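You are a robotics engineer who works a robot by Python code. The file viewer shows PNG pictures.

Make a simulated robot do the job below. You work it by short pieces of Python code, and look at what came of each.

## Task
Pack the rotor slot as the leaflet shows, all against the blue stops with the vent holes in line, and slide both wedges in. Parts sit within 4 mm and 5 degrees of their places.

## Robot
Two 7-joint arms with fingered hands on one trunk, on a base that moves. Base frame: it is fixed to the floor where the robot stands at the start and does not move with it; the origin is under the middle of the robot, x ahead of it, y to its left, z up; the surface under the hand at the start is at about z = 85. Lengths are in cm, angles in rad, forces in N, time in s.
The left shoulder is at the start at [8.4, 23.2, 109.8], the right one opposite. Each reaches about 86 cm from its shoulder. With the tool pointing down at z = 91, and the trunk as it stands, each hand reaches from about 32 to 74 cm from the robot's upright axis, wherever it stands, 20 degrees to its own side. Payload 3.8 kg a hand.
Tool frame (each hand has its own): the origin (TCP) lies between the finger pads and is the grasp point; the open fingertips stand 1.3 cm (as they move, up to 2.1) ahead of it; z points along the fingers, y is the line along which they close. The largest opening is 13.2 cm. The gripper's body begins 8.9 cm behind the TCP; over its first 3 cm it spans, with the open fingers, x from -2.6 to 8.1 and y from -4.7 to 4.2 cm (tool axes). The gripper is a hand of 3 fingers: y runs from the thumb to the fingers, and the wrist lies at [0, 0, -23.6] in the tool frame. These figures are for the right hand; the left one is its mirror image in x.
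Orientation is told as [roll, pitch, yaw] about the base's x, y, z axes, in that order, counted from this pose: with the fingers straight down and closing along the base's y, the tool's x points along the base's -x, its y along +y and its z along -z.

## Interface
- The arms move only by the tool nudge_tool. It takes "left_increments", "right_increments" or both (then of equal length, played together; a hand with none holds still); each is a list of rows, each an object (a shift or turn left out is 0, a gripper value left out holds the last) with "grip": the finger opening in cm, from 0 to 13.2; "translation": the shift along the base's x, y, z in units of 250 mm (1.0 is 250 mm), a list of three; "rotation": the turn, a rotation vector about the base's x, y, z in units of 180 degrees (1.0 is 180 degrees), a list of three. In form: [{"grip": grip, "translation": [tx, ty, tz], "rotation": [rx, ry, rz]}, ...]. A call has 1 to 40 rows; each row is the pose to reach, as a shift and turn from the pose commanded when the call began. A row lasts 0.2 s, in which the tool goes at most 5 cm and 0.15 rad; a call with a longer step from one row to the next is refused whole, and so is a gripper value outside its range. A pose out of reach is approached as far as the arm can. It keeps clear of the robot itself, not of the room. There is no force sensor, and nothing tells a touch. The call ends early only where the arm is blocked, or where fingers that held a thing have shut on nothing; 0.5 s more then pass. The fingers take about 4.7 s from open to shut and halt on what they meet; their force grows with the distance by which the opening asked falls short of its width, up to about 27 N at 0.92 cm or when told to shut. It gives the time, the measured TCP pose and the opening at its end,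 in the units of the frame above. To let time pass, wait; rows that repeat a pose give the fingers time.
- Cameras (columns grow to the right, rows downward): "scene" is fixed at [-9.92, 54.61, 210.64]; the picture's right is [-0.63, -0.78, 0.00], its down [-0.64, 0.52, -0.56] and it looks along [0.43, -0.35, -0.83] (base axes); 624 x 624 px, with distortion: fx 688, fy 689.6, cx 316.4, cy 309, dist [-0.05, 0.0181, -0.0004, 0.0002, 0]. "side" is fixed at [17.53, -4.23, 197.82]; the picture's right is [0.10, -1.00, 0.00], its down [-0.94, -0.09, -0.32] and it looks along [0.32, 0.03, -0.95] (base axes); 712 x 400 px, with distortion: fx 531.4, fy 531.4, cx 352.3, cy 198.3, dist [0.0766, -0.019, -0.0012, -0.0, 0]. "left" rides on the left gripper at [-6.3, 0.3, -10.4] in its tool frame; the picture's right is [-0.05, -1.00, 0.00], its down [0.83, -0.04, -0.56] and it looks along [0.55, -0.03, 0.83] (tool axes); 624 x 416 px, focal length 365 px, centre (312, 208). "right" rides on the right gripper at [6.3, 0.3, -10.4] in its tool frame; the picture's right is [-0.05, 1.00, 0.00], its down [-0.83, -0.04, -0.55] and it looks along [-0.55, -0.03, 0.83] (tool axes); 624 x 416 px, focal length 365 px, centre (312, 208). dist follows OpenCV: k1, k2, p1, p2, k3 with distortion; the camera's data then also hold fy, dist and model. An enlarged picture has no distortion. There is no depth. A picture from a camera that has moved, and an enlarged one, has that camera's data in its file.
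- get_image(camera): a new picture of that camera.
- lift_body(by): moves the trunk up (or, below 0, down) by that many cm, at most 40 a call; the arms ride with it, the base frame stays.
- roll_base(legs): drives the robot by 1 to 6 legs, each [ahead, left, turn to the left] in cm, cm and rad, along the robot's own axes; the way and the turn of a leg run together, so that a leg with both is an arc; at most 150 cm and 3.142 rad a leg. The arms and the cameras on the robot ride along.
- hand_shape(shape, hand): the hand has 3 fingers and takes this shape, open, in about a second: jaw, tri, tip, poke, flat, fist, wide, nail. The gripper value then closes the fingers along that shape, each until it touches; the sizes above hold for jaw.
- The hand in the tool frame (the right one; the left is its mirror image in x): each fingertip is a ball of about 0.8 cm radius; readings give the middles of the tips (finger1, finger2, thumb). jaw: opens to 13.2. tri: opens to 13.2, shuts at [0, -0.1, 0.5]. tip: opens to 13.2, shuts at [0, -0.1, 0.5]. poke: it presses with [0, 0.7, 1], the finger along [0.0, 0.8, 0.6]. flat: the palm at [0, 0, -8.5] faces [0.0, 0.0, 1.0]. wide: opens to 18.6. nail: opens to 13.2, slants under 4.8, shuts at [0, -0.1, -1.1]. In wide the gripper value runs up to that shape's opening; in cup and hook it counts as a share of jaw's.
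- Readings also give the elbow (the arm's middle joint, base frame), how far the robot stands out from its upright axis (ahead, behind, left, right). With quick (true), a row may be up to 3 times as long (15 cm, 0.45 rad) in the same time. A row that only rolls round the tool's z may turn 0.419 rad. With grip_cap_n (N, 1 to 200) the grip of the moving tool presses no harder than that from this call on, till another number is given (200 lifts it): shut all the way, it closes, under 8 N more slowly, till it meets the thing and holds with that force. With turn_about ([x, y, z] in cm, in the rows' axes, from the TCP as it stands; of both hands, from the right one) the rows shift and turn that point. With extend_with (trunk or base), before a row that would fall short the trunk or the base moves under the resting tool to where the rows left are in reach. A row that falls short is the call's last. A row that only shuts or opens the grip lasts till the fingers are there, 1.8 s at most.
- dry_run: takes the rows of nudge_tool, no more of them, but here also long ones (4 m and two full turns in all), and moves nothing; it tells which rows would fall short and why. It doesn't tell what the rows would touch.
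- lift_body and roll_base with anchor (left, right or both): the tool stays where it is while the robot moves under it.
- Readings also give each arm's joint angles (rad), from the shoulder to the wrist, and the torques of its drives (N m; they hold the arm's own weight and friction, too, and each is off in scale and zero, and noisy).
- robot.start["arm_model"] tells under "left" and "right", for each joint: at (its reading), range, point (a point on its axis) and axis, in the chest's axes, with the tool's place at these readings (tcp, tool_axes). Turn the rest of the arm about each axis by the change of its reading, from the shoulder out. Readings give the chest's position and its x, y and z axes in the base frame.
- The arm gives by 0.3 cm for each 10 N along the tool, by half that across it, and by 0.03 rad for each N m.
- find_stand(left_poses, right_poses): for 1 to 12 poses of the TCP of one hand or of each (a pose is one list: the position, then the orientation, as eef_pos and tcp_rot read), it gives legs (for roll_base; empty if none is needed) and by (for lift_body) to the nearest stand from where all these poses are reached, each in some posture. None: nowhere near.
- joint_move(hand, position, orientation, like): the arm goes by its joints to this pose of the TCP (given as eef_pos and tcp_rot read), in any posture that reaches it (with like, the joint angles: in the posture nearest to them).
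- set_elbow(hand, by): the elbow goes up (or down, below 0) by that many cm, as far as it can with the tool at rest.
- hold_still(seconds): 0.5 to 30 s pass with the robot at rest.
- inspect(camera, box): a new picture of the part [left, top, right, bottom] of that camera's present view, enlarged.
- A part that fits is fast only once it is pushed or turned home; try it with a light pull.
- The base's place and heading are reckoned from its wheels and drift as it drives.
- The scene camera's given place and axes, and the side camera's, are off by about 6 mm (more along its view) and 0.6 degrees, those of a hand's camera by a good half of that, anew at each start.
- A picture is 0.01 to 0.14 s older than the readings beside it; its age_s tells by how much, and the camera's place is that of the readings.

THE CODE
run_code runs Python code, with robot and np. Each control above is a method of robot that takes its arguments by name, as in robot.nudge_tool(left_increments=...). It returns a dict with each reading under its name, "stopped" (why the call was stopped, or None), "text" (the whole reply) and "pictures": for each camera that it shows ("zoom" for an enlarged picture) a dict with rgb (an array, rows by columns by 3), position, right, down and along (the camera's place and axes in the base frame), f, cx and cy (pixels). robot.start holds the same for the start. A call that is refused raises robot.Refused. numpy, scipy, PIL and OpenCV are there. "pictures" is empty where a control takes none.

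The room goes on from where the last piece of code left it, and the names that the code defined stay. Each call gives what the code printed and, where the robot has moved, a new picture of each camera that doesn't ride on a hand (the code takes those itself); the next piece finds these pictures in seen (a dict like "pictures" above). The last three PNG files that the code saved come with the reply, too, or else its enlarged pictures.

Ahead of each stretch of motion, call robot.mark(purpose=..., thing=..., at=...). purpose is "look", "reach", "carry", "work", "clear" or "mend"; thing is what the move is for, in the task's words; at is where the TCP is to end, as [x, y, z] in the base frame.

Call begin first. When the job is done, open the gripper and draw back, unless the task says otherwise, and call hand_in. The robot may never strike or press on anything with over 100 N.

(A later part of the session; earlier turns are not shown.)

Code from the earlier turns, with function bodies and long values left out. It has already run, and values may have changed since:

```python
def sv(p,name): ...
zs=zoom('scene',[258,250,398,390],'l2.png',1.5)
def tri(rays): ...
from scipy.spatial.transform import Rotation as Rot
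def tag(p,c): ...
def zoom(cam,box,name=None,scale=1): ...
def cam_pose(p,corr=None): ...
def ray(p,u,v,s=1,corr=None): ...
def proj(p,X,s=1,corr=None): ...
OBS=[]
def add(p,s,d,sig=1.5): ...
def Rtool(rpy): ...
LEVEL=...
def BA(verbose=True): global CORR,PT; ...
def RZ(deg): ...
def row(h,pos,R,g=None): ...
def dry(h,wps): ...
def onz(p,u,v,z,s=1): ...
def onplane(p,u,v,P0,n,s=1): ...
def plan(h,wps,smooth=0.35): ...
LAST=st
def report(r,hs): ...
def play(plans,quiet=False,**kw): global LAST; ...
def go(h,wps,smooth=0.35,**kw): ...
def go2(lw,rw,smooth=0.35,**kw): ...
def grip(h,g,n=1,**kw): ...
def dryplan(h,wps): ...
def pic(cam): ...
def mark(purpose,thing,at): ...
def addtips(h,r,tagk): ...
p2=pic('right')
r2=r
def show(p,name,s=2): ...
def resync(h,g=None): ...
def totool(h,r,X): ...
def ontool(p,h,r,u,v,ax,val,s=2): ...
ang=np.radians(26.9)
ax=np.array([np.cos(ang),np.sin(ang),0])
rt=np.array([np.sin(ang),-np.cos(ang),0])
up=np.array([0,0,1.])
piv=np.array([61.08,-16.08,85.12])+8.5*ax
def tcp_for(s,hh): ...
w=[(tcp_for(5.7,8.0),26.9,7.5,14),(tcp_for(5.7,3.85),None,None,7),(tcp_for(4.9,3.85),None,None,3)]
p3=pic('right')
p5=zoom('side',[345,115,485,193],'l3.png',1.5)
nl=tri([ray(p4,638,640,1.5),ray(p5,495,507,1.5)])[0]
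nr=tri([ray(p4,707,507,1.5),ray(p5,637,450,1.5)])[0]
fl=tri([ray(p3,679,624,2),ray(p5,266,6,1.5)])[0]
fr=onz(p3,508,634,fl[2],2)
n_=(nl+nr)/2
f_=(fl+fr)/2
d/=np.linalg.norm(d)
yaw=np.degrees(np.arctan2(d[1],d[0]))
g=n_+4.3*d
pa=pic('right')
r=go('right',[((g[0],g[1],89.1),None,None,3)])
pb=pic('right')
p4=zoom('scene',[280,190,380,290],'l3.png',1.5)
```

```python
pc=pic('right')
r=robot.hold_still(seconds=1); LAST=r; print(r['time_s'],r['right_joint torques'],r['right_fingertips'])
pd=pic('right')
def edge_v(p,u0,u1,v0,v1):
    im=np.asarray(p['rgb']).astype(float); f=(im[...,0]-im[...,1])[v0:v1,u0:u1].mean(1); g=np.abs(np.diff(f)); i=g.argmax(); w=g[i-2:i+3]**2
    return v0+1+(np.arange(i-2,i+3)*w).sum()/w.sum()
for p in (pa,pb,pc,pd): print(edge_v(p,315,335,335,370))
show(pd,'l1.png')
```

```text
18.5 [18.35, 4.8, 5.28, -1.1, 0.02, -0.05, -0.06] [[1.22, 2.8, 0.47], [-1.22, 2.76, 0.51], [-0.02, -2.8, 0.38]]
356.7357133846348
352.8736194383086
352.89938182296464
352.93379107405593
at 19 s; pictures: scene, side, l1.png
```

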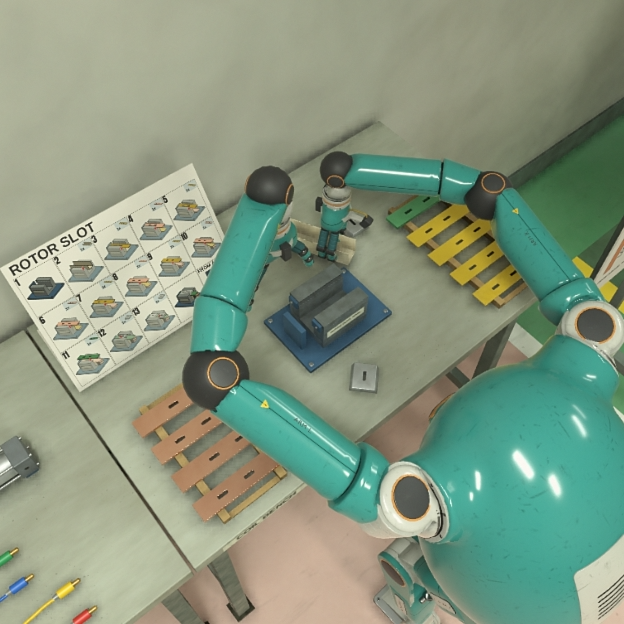

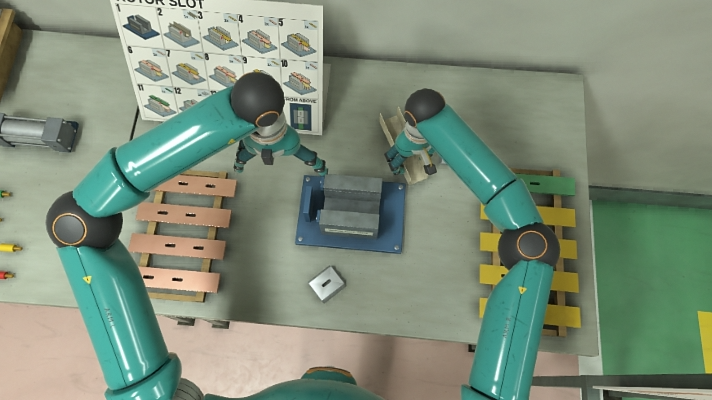

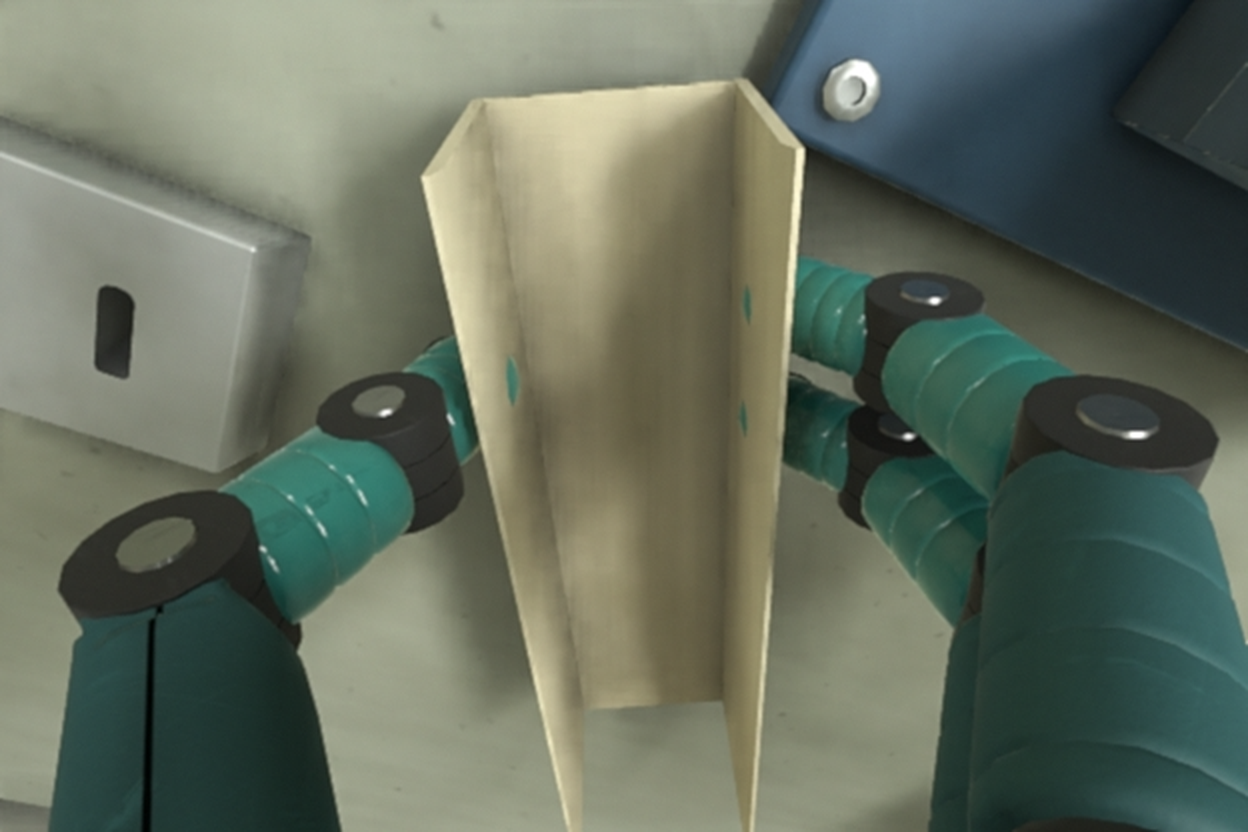

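```python
r=go('right',[((g[0],g[1],98.5),None,None,7),((62,-11.7,99.6),36,None,7),((51.58,-9.3,99.4),90.6,None,7),((51.58,-9.3,98.3),None,None,4)],smooth=0.7)
p3=pic('right'); show(p3,'l1.png'); r3=r
p4=zoom('left',[300,0,624,216],'l2.png',2)
p5=zoom('side',[290,160,430,238],'l3.png',2)
```

```text
right t 23.2 pos [51.74, -9.44, 98.34] err [ 0.16 -0.14  0.04] rot [ 0.06  0.06 90.7 ] rerr [-0.06  0.06  0.1 ] w 4.02 tips [[1.22, 2.8, 0.47], [-1.22, 2.76, 0.51], [-0.02, -2.8, 0.38]] 
   q [2.19, 0.963, -1.312, 1.618, 1.852, -1.682, -1.993] tq [15.39, 4.12, 6.02, -1.56, -0.01, -0.01, 0.0]
at 23 s; pictures: scene, side, l1.png, l2.png, l3.png
```

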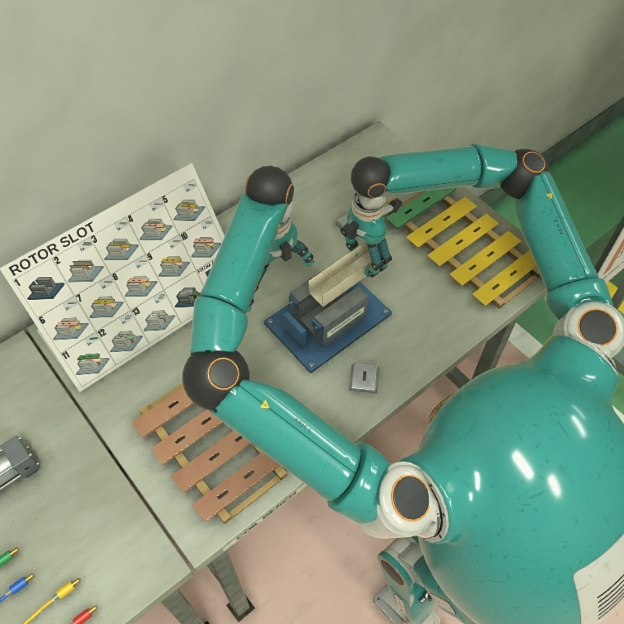

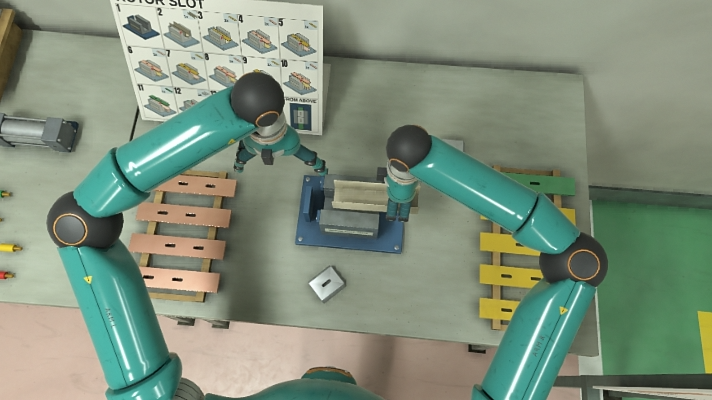

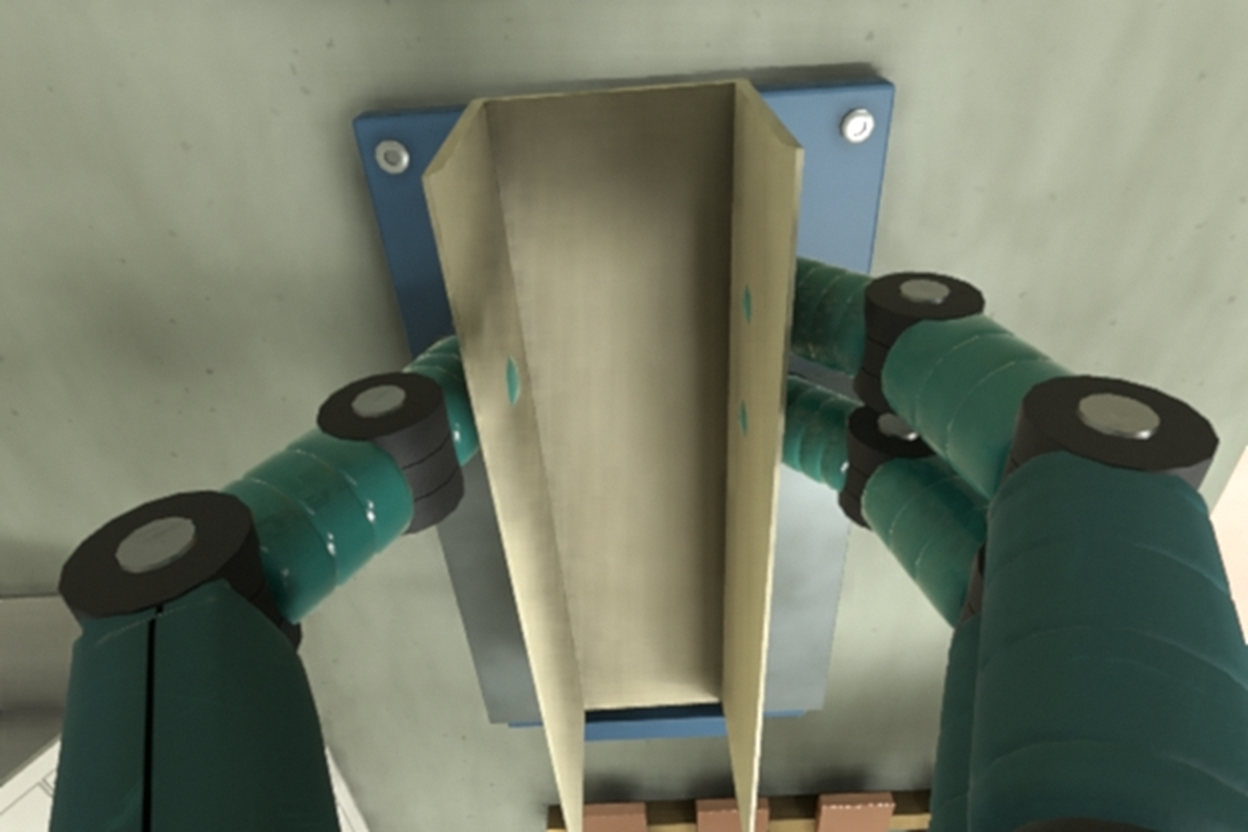

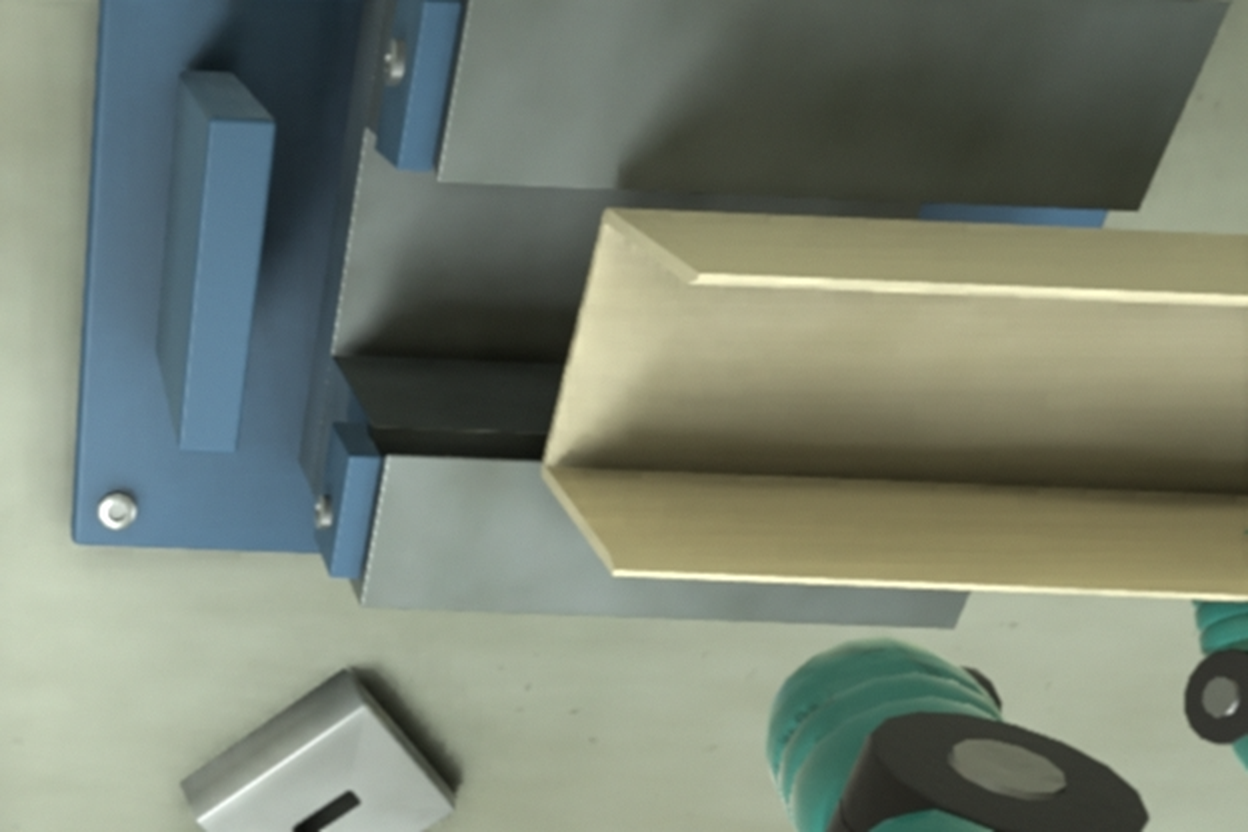

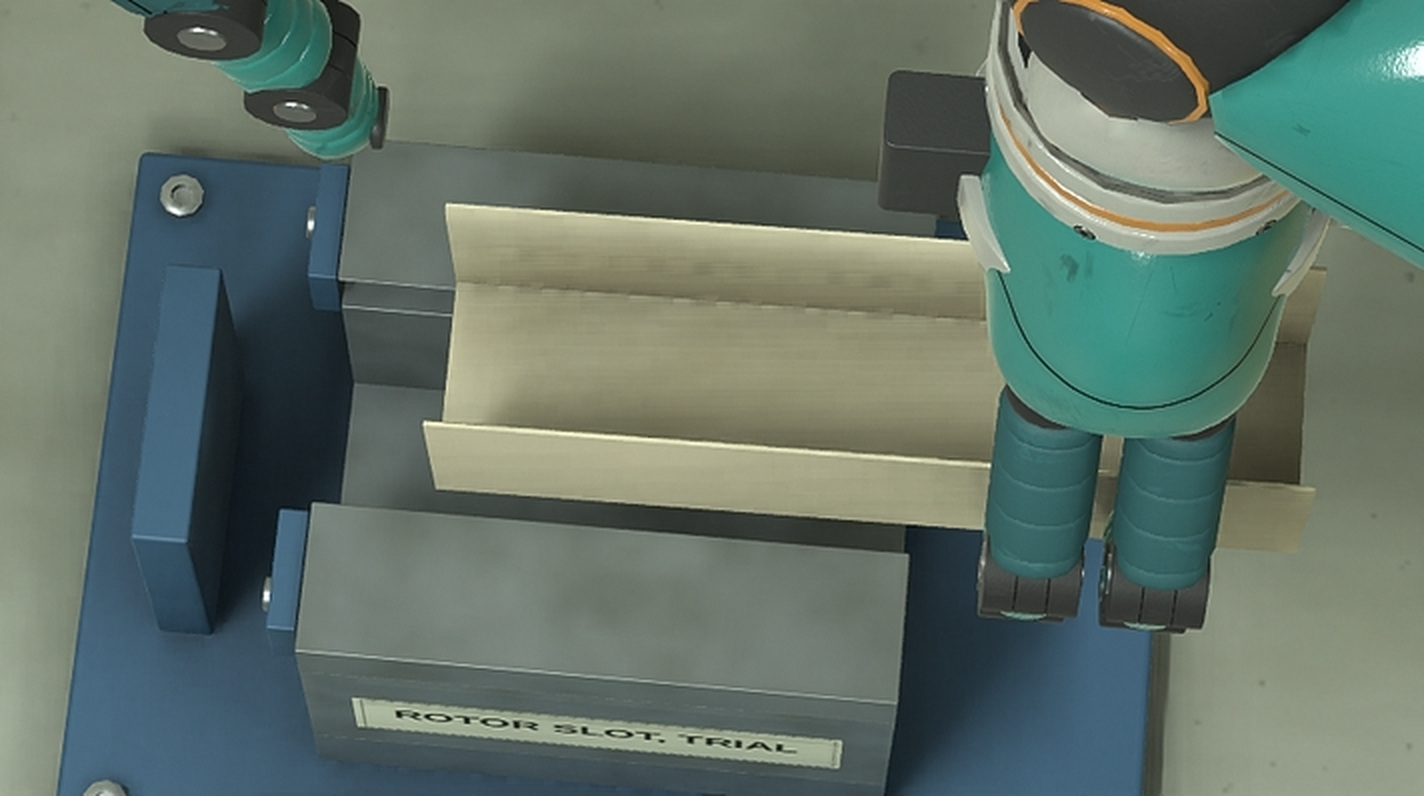

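```python
add(p3,2,{'s_fr':(392,156),'s_nr':(857,125),'f_ol':(490,723),'n_ol':(822,709),'m_tn':(803,150),'m_tf':(422,178)},2)
add(p4,2,{'s_nl':(117,510),'f_il':(439,181),'f_ir':(1138,209),'n_il':(386,455),'n_ol':(361,606),'n_or':(954,628),'st_fl':(210,120),'st_fr':(274,122),'st_nl':(181,449),'st_nr':(235,450),
 'm_nf':(696,274),'m_nn':(614,576),'m_nnb':(542,468)},2)
add(p5,2,{'s_fl':(181,195),'f_il':(338,280),'n_il':(312,503),'n_ir':(909,555),'n_ol':(296,651),'n_or':(899,704),'m_nf':(445,204),'m_nn':(424,424),'m_nnb':(436,489),'m_tn':(1315,490),'m_tf':(1327,268)},1.5)
add(zs,1.5,{'f_ol':(212,287)}); LEVEL[1].append('f_ol')
BA(False)
def slotframe():
    global SC,SD,SN,SYAW,ZT
    l=(PT['n_il']+PT['f_il'])/2; r_=(PT['n_ir']+PT['f_ir'])/2
    SC=(l+r_)/2; ZT=SC[2]; SD=(l-r_)*12+((PT['s_fl']+PT['s_nl'])/2-(PT['s_fr']+PT['s_nr'])/2)*21; SD[2]=0; SD/=np.linalg.norm(SD); SN=np.array([SD[1],-SD[0],0]); SYAW=np.degrees(np.arctan2(SD[1],SD[0]))
    print('slot',SC,SYAW)
def S(X): d=np.asarray(X)-SC; return np.array([d@SN,d@SD,np.asarray(X)[2]])
def W(a,l,z): p=SC+a*SN+l*SD; p[2]=z; return p
slotframe()
for k in PT:
    if k.startswith(('m_','n_','f_','fl_','led','st_')): print(k,S(PT[k]))
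print('tcp',S(r3['right_eef_pos']))
```

```text
cost 60.505897333117304 662 sd n_ir [0.04 0.03 0.07]
scene [ 0.55 -0.15  0.45] [-0.1   0.22 -0.27]
side [ 0.2   0.66 -0.36] [ 0.08 -0.37 -0.27]
left [0.05 0.07 0.1 ] [-0.06  0.03  0.07]
right [-0.1  -0.03 -0.47] [-0.39  0.02  0.68]
big right lin_nr_top [0.88 4.92]
big left v_b [3.66 2.19]
big side tA2 [ 6.53 -3.05]
slot [51.46 -0.19 94.48] 90.62996089036635
f_il [ 2.38  5.99 94.49]
f_ir [ 2.41 -6.   94.49]
f_ol [ 5.41  6.03 94.48]
f_or [ 5.47 -5.97 94.49]
fl_fl [ 2.28  5.97 88.32]
fl_fr [ 2.29 -5.99 88.32]
fl_nl [-2.3   5.96 88.32]
fl_nr [-2.26 -6.06 88.32]
led_l [ 2.32  5.94 93.13]
led_r [ 2.34 -6.01 93.13]
m_nf [ 2.23  3.61 99.79]
m_nn [-2.29  3.55 99.8 ]
m_nnb [-2.18  3.47 95.48]
m_tf [  2.33 -13.46 100.1 ]
m_tn [ -2.2  -13.5  100.15]
n_il [-2.4   6.01 94.48]
n_ir [-2.4  -6.   94.48]
n_ol [-5.5   5.98 94.49]
n_or [-5.5  -6.04 94.48]
st_fl [ 2.94  9.74 92.9 ]
st_fr [ 2.95  8.62 92.9 ]
st_nl [-2.98  9.7  92.9 ]
st_nr [-2.97  8.61 92.9 ]
tcp [ 0.18 -9.26 98.34]
at 23 s; pictures: none, as the robot has not moved
```

```python
def RP(pitch,yaw,roll=0): return Rot.from_rotvec(SN*np.radians(pitch))*Rot.from_rotvec(SD*np.radians(roll))*RZ(yaw)
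r=go('right',[((51.6,-9.3,96.45),RP(0.6,90.5),None,3)],smooth=0.4)
p4=zoom('left',[360,20,540,140],'l2.png',2)
p5=zoom('side',[305,165,425,232],'l3.png',2)
```

```text
right t 24.6 pos [51.64, -9.47, 96.32] err [ 0.04 -0.17 -0.13] rot [ 0.11 -0.57 90.7 ] rerr [-0.03  0.11  0.2 ] w 4.0 tips [[1.22, 2.8, 0.47], [-1.22, 2.76, 0.51], [-0.02, -2.8, 0.38]] 
   q [2.152, 0.972, -1.314, 1.646, 1.829, -1.646, -1.986] tq [15.5, 4.12, 6.36, -1.19, 0.0, -0.01, 0.0]
at 25 s; pictures: scene, side, l2.png, l3.png
```

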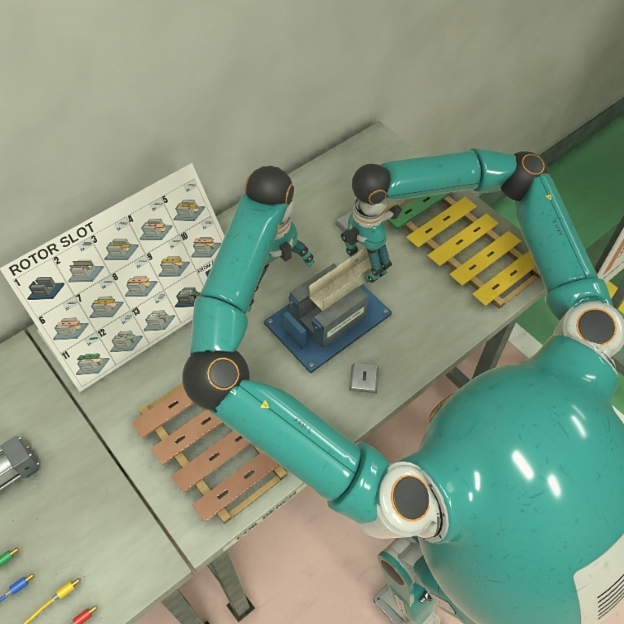

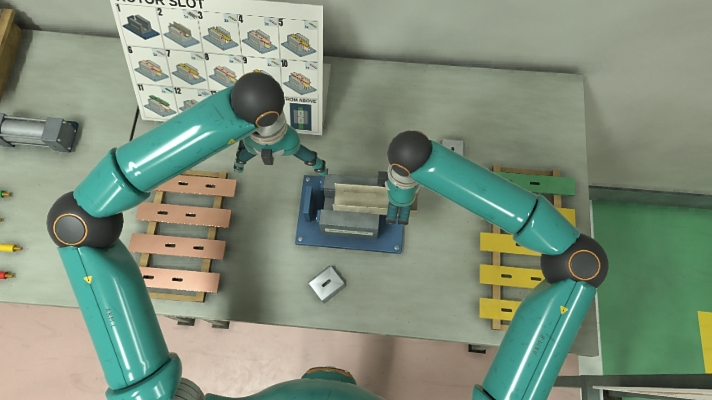

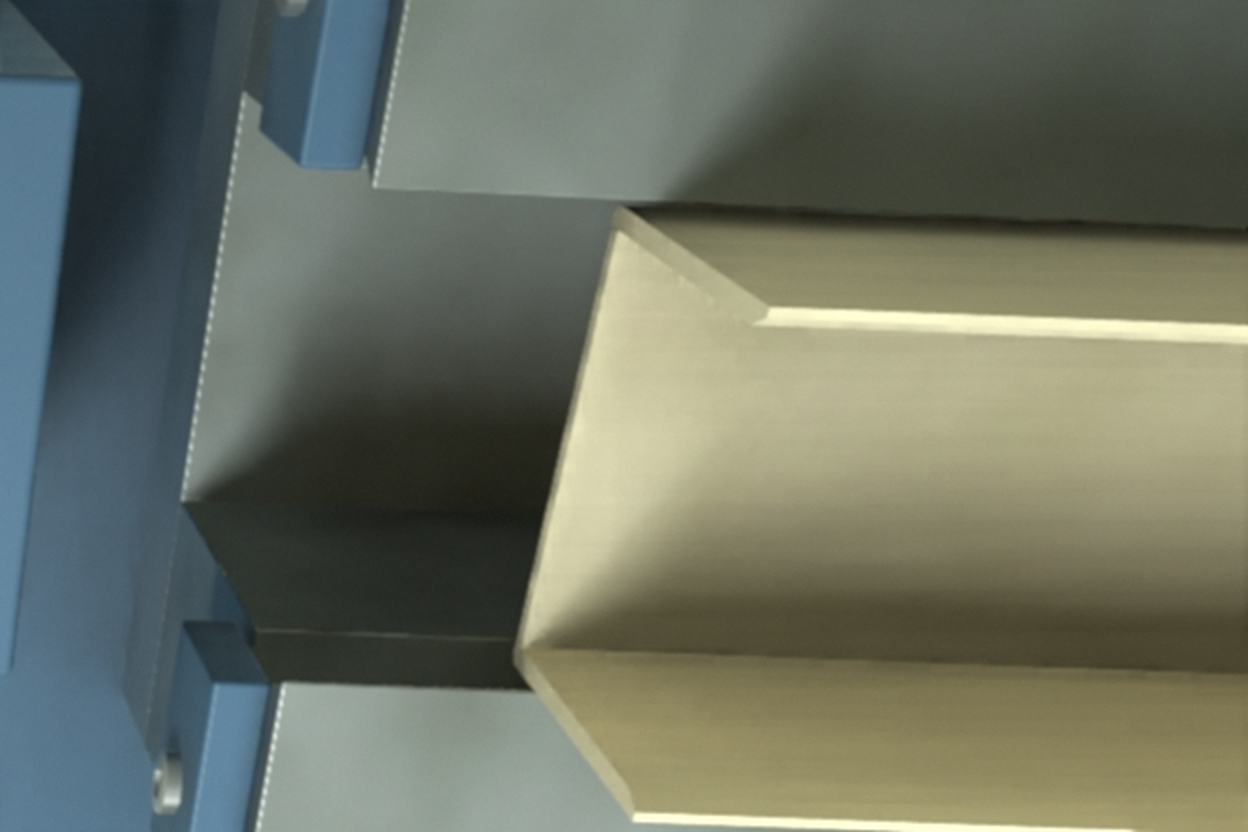

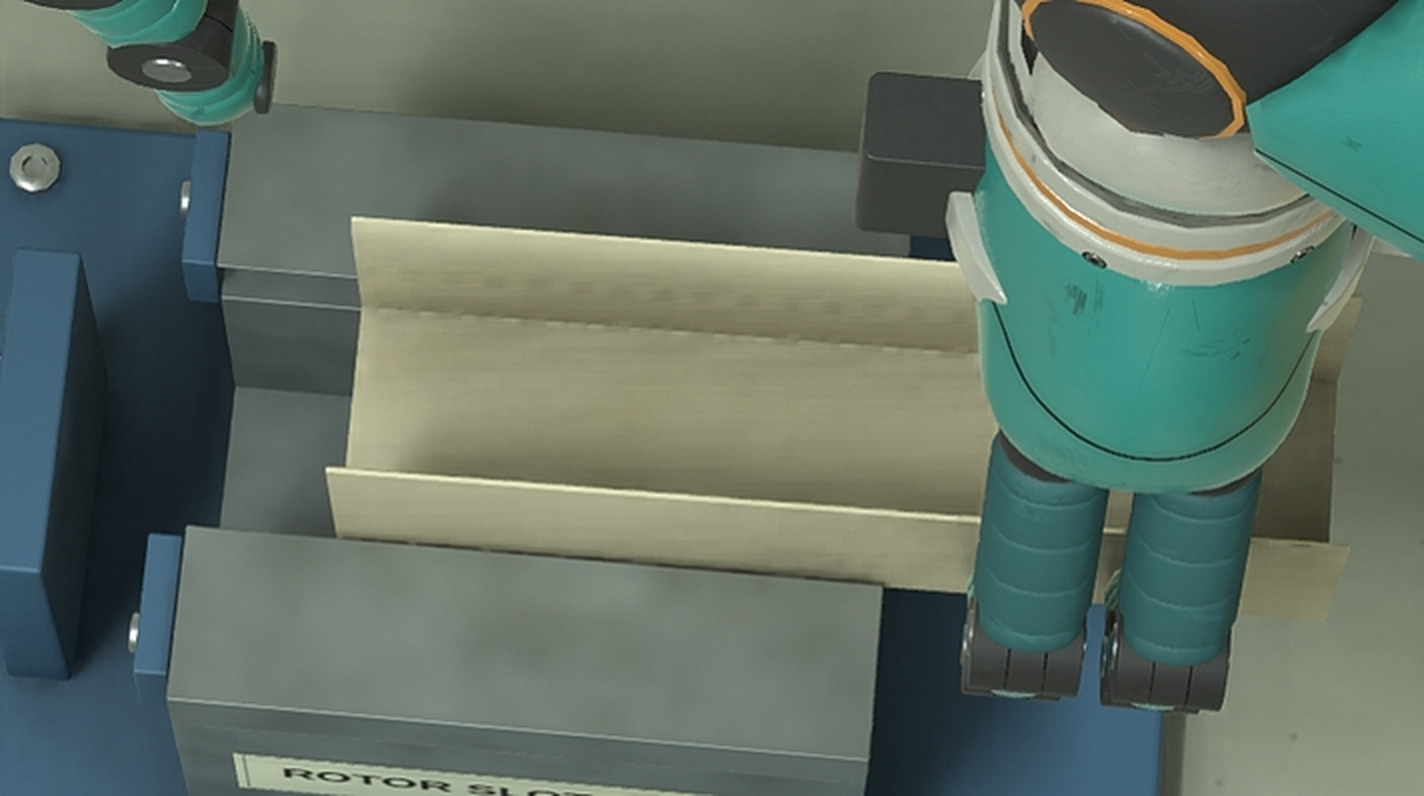

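```python
r=go('right',[((51.6,-9.2,94.5),None,None,3),((51.6,-8.85,90.95),None,None,4)],smooth=0.4)
p3=pic('right'); show(p3,'l1.png')
p4=zoom('left',[300,0,624,216],'l2.png',1.5)
```

```text
right t 27.0 pos [51.65, -8.89, 90.95] err [ 0.05 -0.04  0.  ] rot [ 0.23 -0.57 90.7 ] rerr [-0.03  0.23  0.2 ] w 4.0 tips [[1.22, 2.8, 0.47], [-1.22, 2.76, 0.51], [-0.02, -2.8, 0.38]] 
   q [2.061, 0.946, -1.36, 1.682, 1.751, -1.548, -1.963] tq [15.69, 3.46, 6.43, -1.74, -0.31, 0.17, -0.04]
at 27 s; pictures: scene, side, l1.png, l2.png
```

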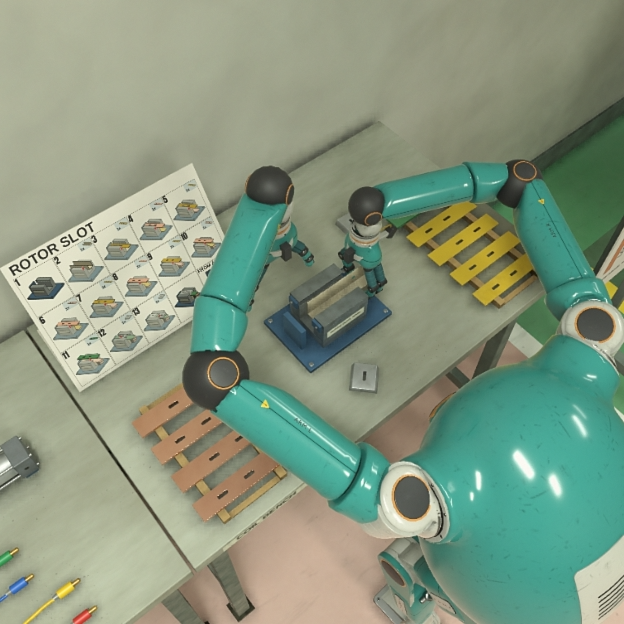

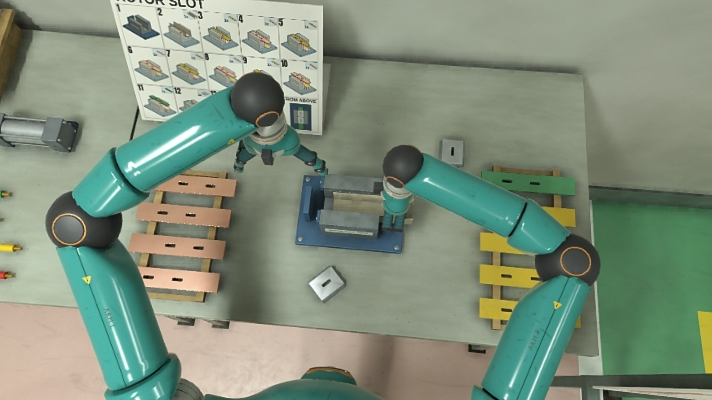

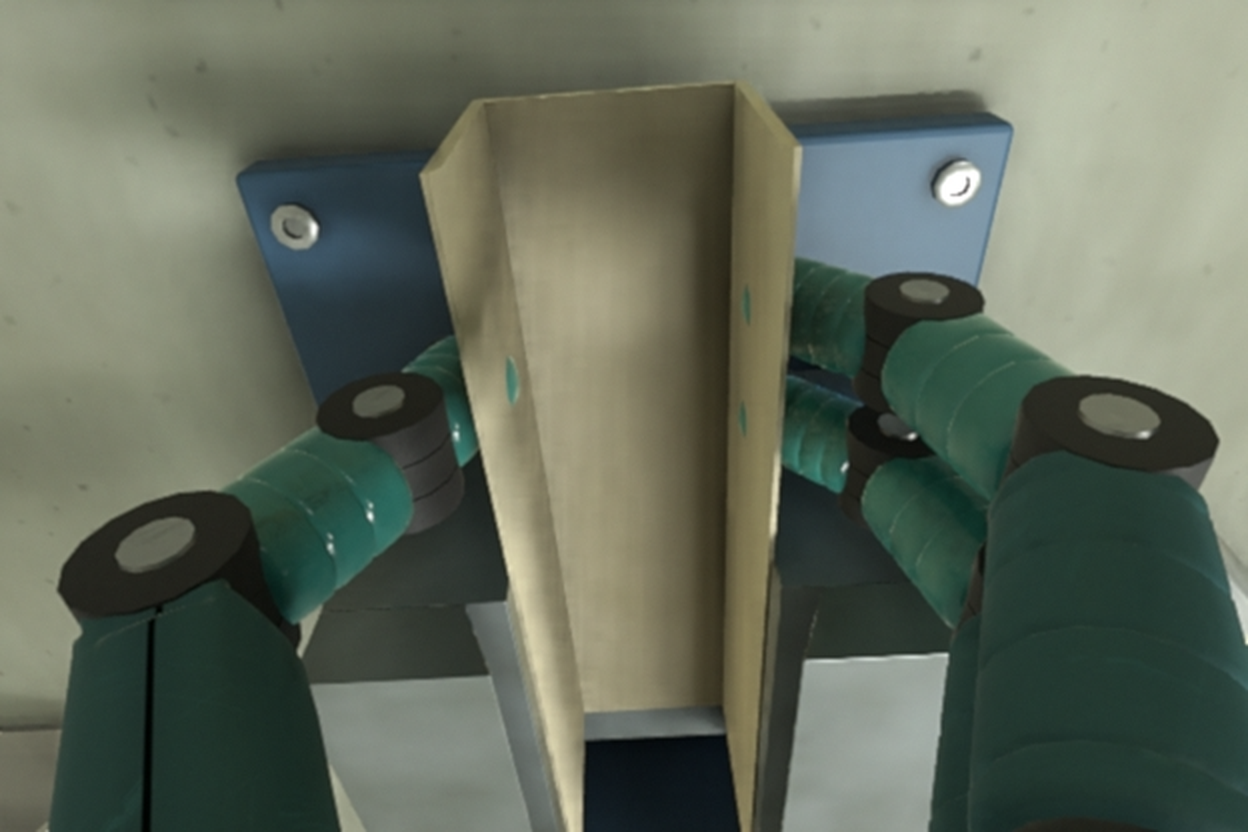

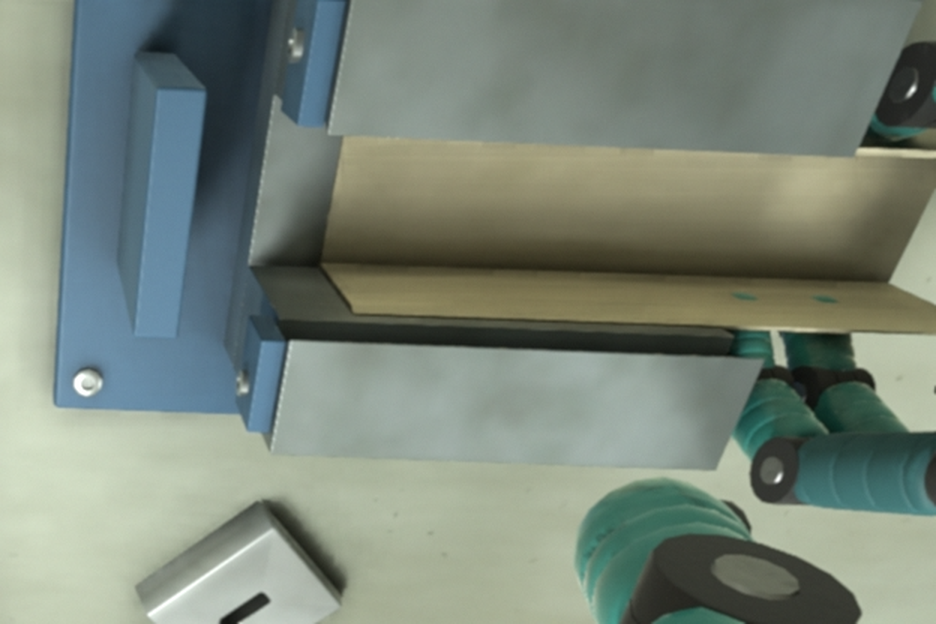

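```python
add(p3,2,{'s_fr':(294,226),'s_nr':(957,182),'f_or':(311,684),'f_ir':(490,675),'n_ir':(803,659)},2.5)
print(S(onz(p4,322,263,88.5,1.5)),S(onz(p4,889,283,88.5,1.5)))
mark('work','slot liner',W(-4.0,-9.0,88.75))
r=grip('right',5.5,quiet=True)
r=go('right',[(W(0.1,-14.6,89.3),90.6,None,8),(W(-4.0,-14.6,88.75),None,None,8),(W(-4.0,-10.0,88.75),None,None,5),(W(-4.0,-9.0,88.75),None,None,2)],smooth=0.35)
print(S(r['right_eef_pos']))
p3=pic('right'); show(p3,'l1.png')
p4=zoom('left',[300,0,624,216],'l2.png',1.5)
p5=zoom('side',[295,165,415,232],'l3.png',1.5)
```

```text
[-2.12  3.88 88.5 ] [ -2.02 -13.17  88.5 ]
right t 31.9 pos [47.84, -9.45, 88.86] err [ 0.28 -0.22  0.11] rot [ 0.06  0.11 90.7 ] rerr [-0.12  0.06  0.1 ] w 5.45 tips [[1.2, 3.48, 0.47], [-1.22, 3.48, 0.47], [-0.02, -3.58, 0.41]] 
   q [2.044, 0.998, -1.382, 1.869, 1.726, -1.503, -1.838] tq [14.63, 3.34, 6.04, -1.23, 0.02, 0.41, -0.14]
[-3.72 -9.22 88.86]
at 32 s; pictures: scene, side, l1.png, l2.png, l3.png
```

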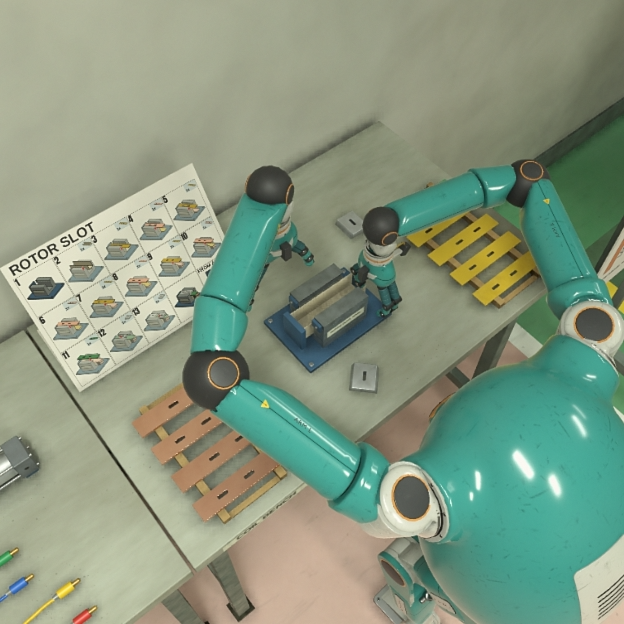

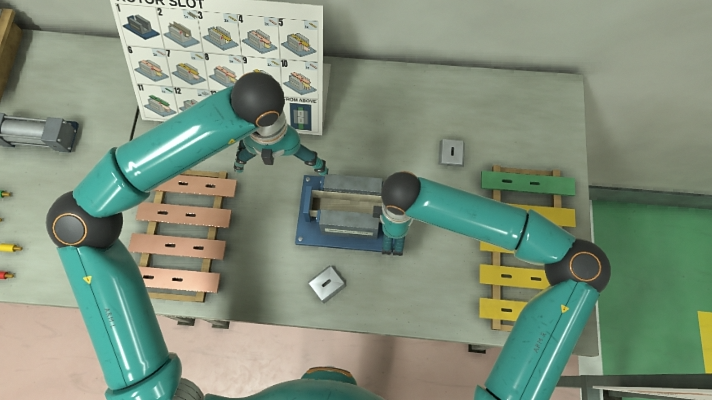

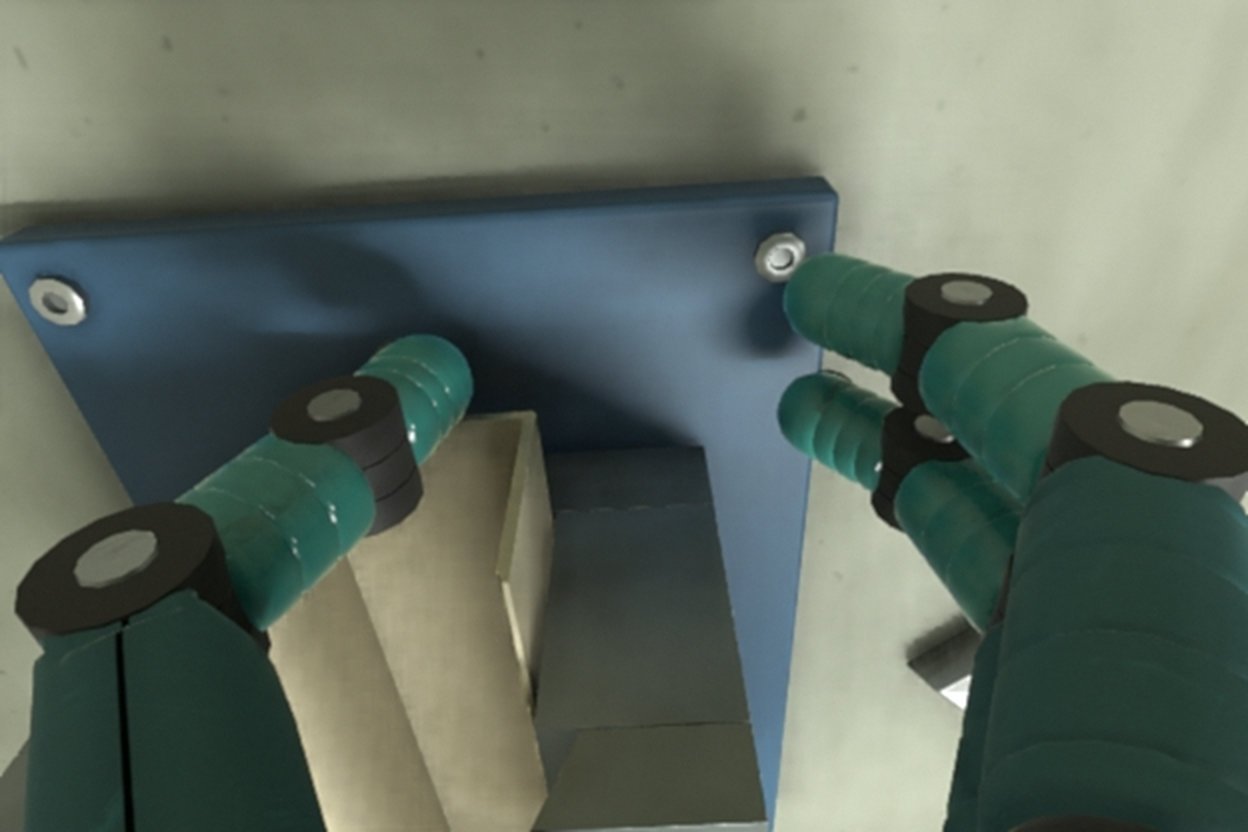

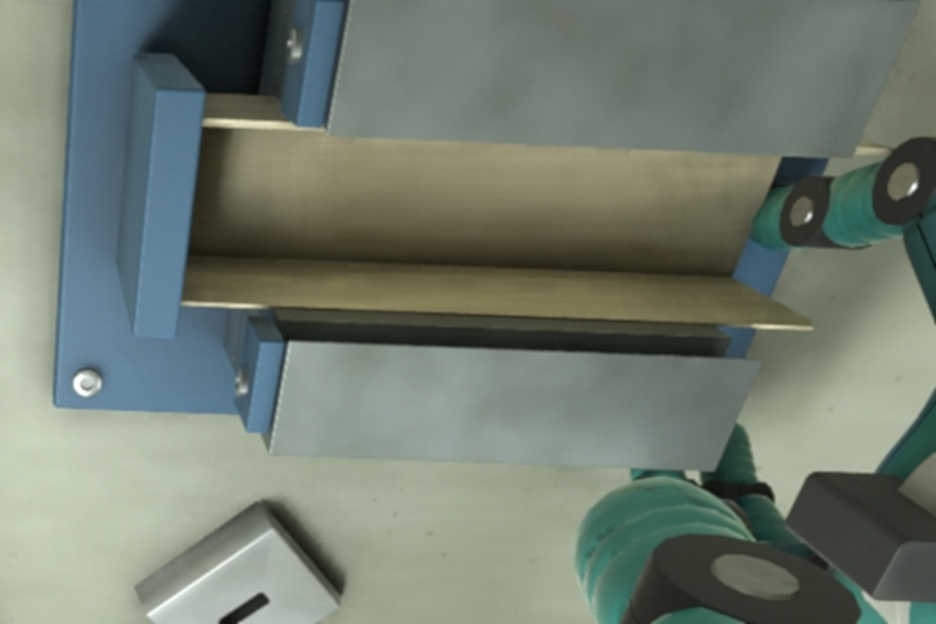

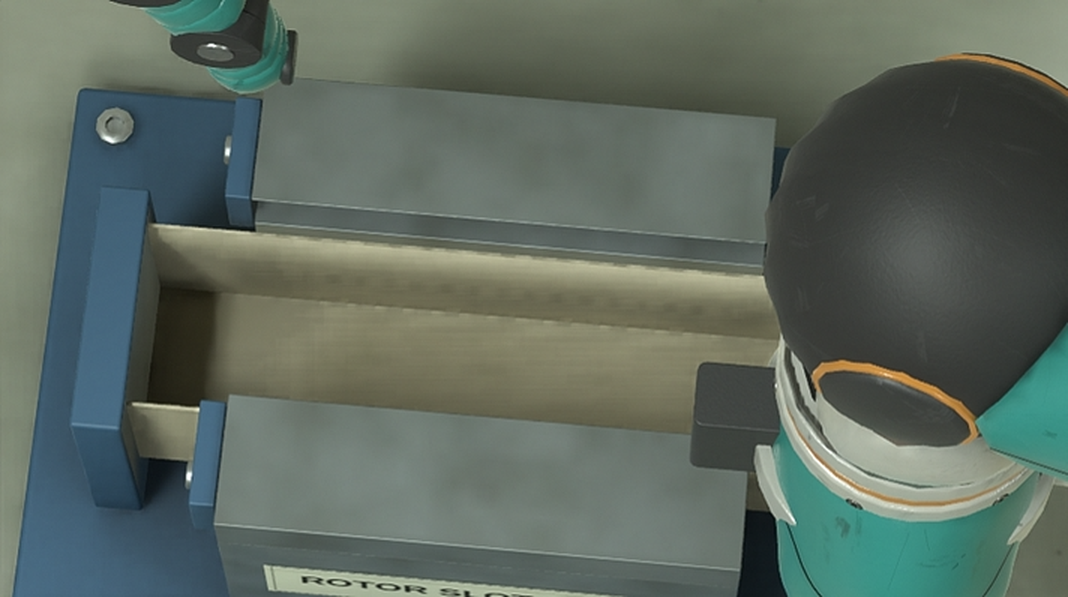

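```python
add(p3,2,{'s_fr':(57,301),'s_nr':(780,257),'n_or':(767,823)},2.5)
BA(False); slotframe()
def strip(k):
    P={c:PT[f'{k}_{c}'] for c in ('fl','fr','nl','nr')}
    c=np.mean(list(P.values()),0); d=P['fl']+P['nl']-P['fr']-P['nr']; d[2]=0; d/=np.linalg.norm(d)
    return c,d,np.degrees(np.arctan2(d[1],d[0]))
for k in ('y1','y2','y3','y4','g','c2','c3'): print(k,strip(k))
c,d,yw=strip('y4'); g=c-4.5*d
mark('reach','yellow strip',(g[0],g[1],87.2))
r=go('right',[(W(-3.6,-14.5,90.5),None,None,10),((g[0]-1,g[1]+6,93.5),yw,5.0,18),((g[0],g[1],92),None,None,14),((g[0],g[1],89.6),None,None,8)],smooth=0.45)
pa=pic('right'); show(pa,'l1.png'); ra=r
q1=zoom('scene',[385,165,490,270],'l2.png',1.5)
```

```text
cost 80.88798515428662 678 sd n_ir [0.03 0.03 0.06]
scene [ 0.74 -0.25  0.85] [-0.11  0.15 -0.28]
side [ 0.29  0.75 -0.07] [ 0.13 -0.42 -0.3 ]
left [0.09 0.14 0.11] [-0.03  0.04  0.03]
right [-0.08 -0.08 -0.47] [-0.5   0.12  0.69]
big right lin_nr_top [0.83 4.46]
big left v_b [3.54 1.92]
big side tA2 [ 7.3 -2.9]
big right s_fr [-2.86  3.36]
big right s_nr [-2.5   4.35]
big side m_tn [6.84 1.82]
big right f_or [-14.2   -0.98]
big right n_or [ 3.7  -6.45]
slot [51.44 -0.18 94.6 ] 90.6793195647432
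y1 (array([ 33.91, -38.34,  86.94]), array([-0.01,  1.  ,  0.  ]), np.float64(90.6903347968052))
y2 (array([ 40.91, -38.27,  86.94]), array([-0.01,  1.  ,  0.  ]), np.float64(90.62363687791971))
y3 (array([ 47.89, -38.19,  86.94]), array([-0.01,  1.  ,  0.  ]), np.float64(90.63567797667093))
y4 (array([ 54.9 , -38.13,  86.94]), array([-0.01,  1.  ,  0.  ]), np.float64(90.66139358675163))
g (array([ 61.88, -38.04,  87.47]), array([-0.01,  1.  ,  0.  ]), np.float64(90.655216579695))
c2 (array([40.03, 35.56, 87.5 ]), array([-0.01,  1.  ,  0.  ]), np.float64(90.818299869068))
c3 (array([47.  , 35.65, 87.51]), array([-0.02,  1.  ,  0.  ]), np.float64(90.89919631142342))
right t 35.5 pos [54.98, -42.68, 89.58] err [ 0.02 -0.05 -0.02] rot [ 0.17  0.11 90.7 ] rerr [-0.12  0.17  0.04] w 5.08 tips [[1.23, 3.41, 0.51], [-1.19, 3.25, 0.47], [0.04, -3.47, 0.42]] 
   q [1.847, 1.518, -1.365, 1.447, 1.763, -1.524, -2.803] tq [11.66, 5.42, 5.86, -1.23, -0.02, 0.03, -0.07]
at 35 s; pictures: scene, side, l1.png, l2.png
```

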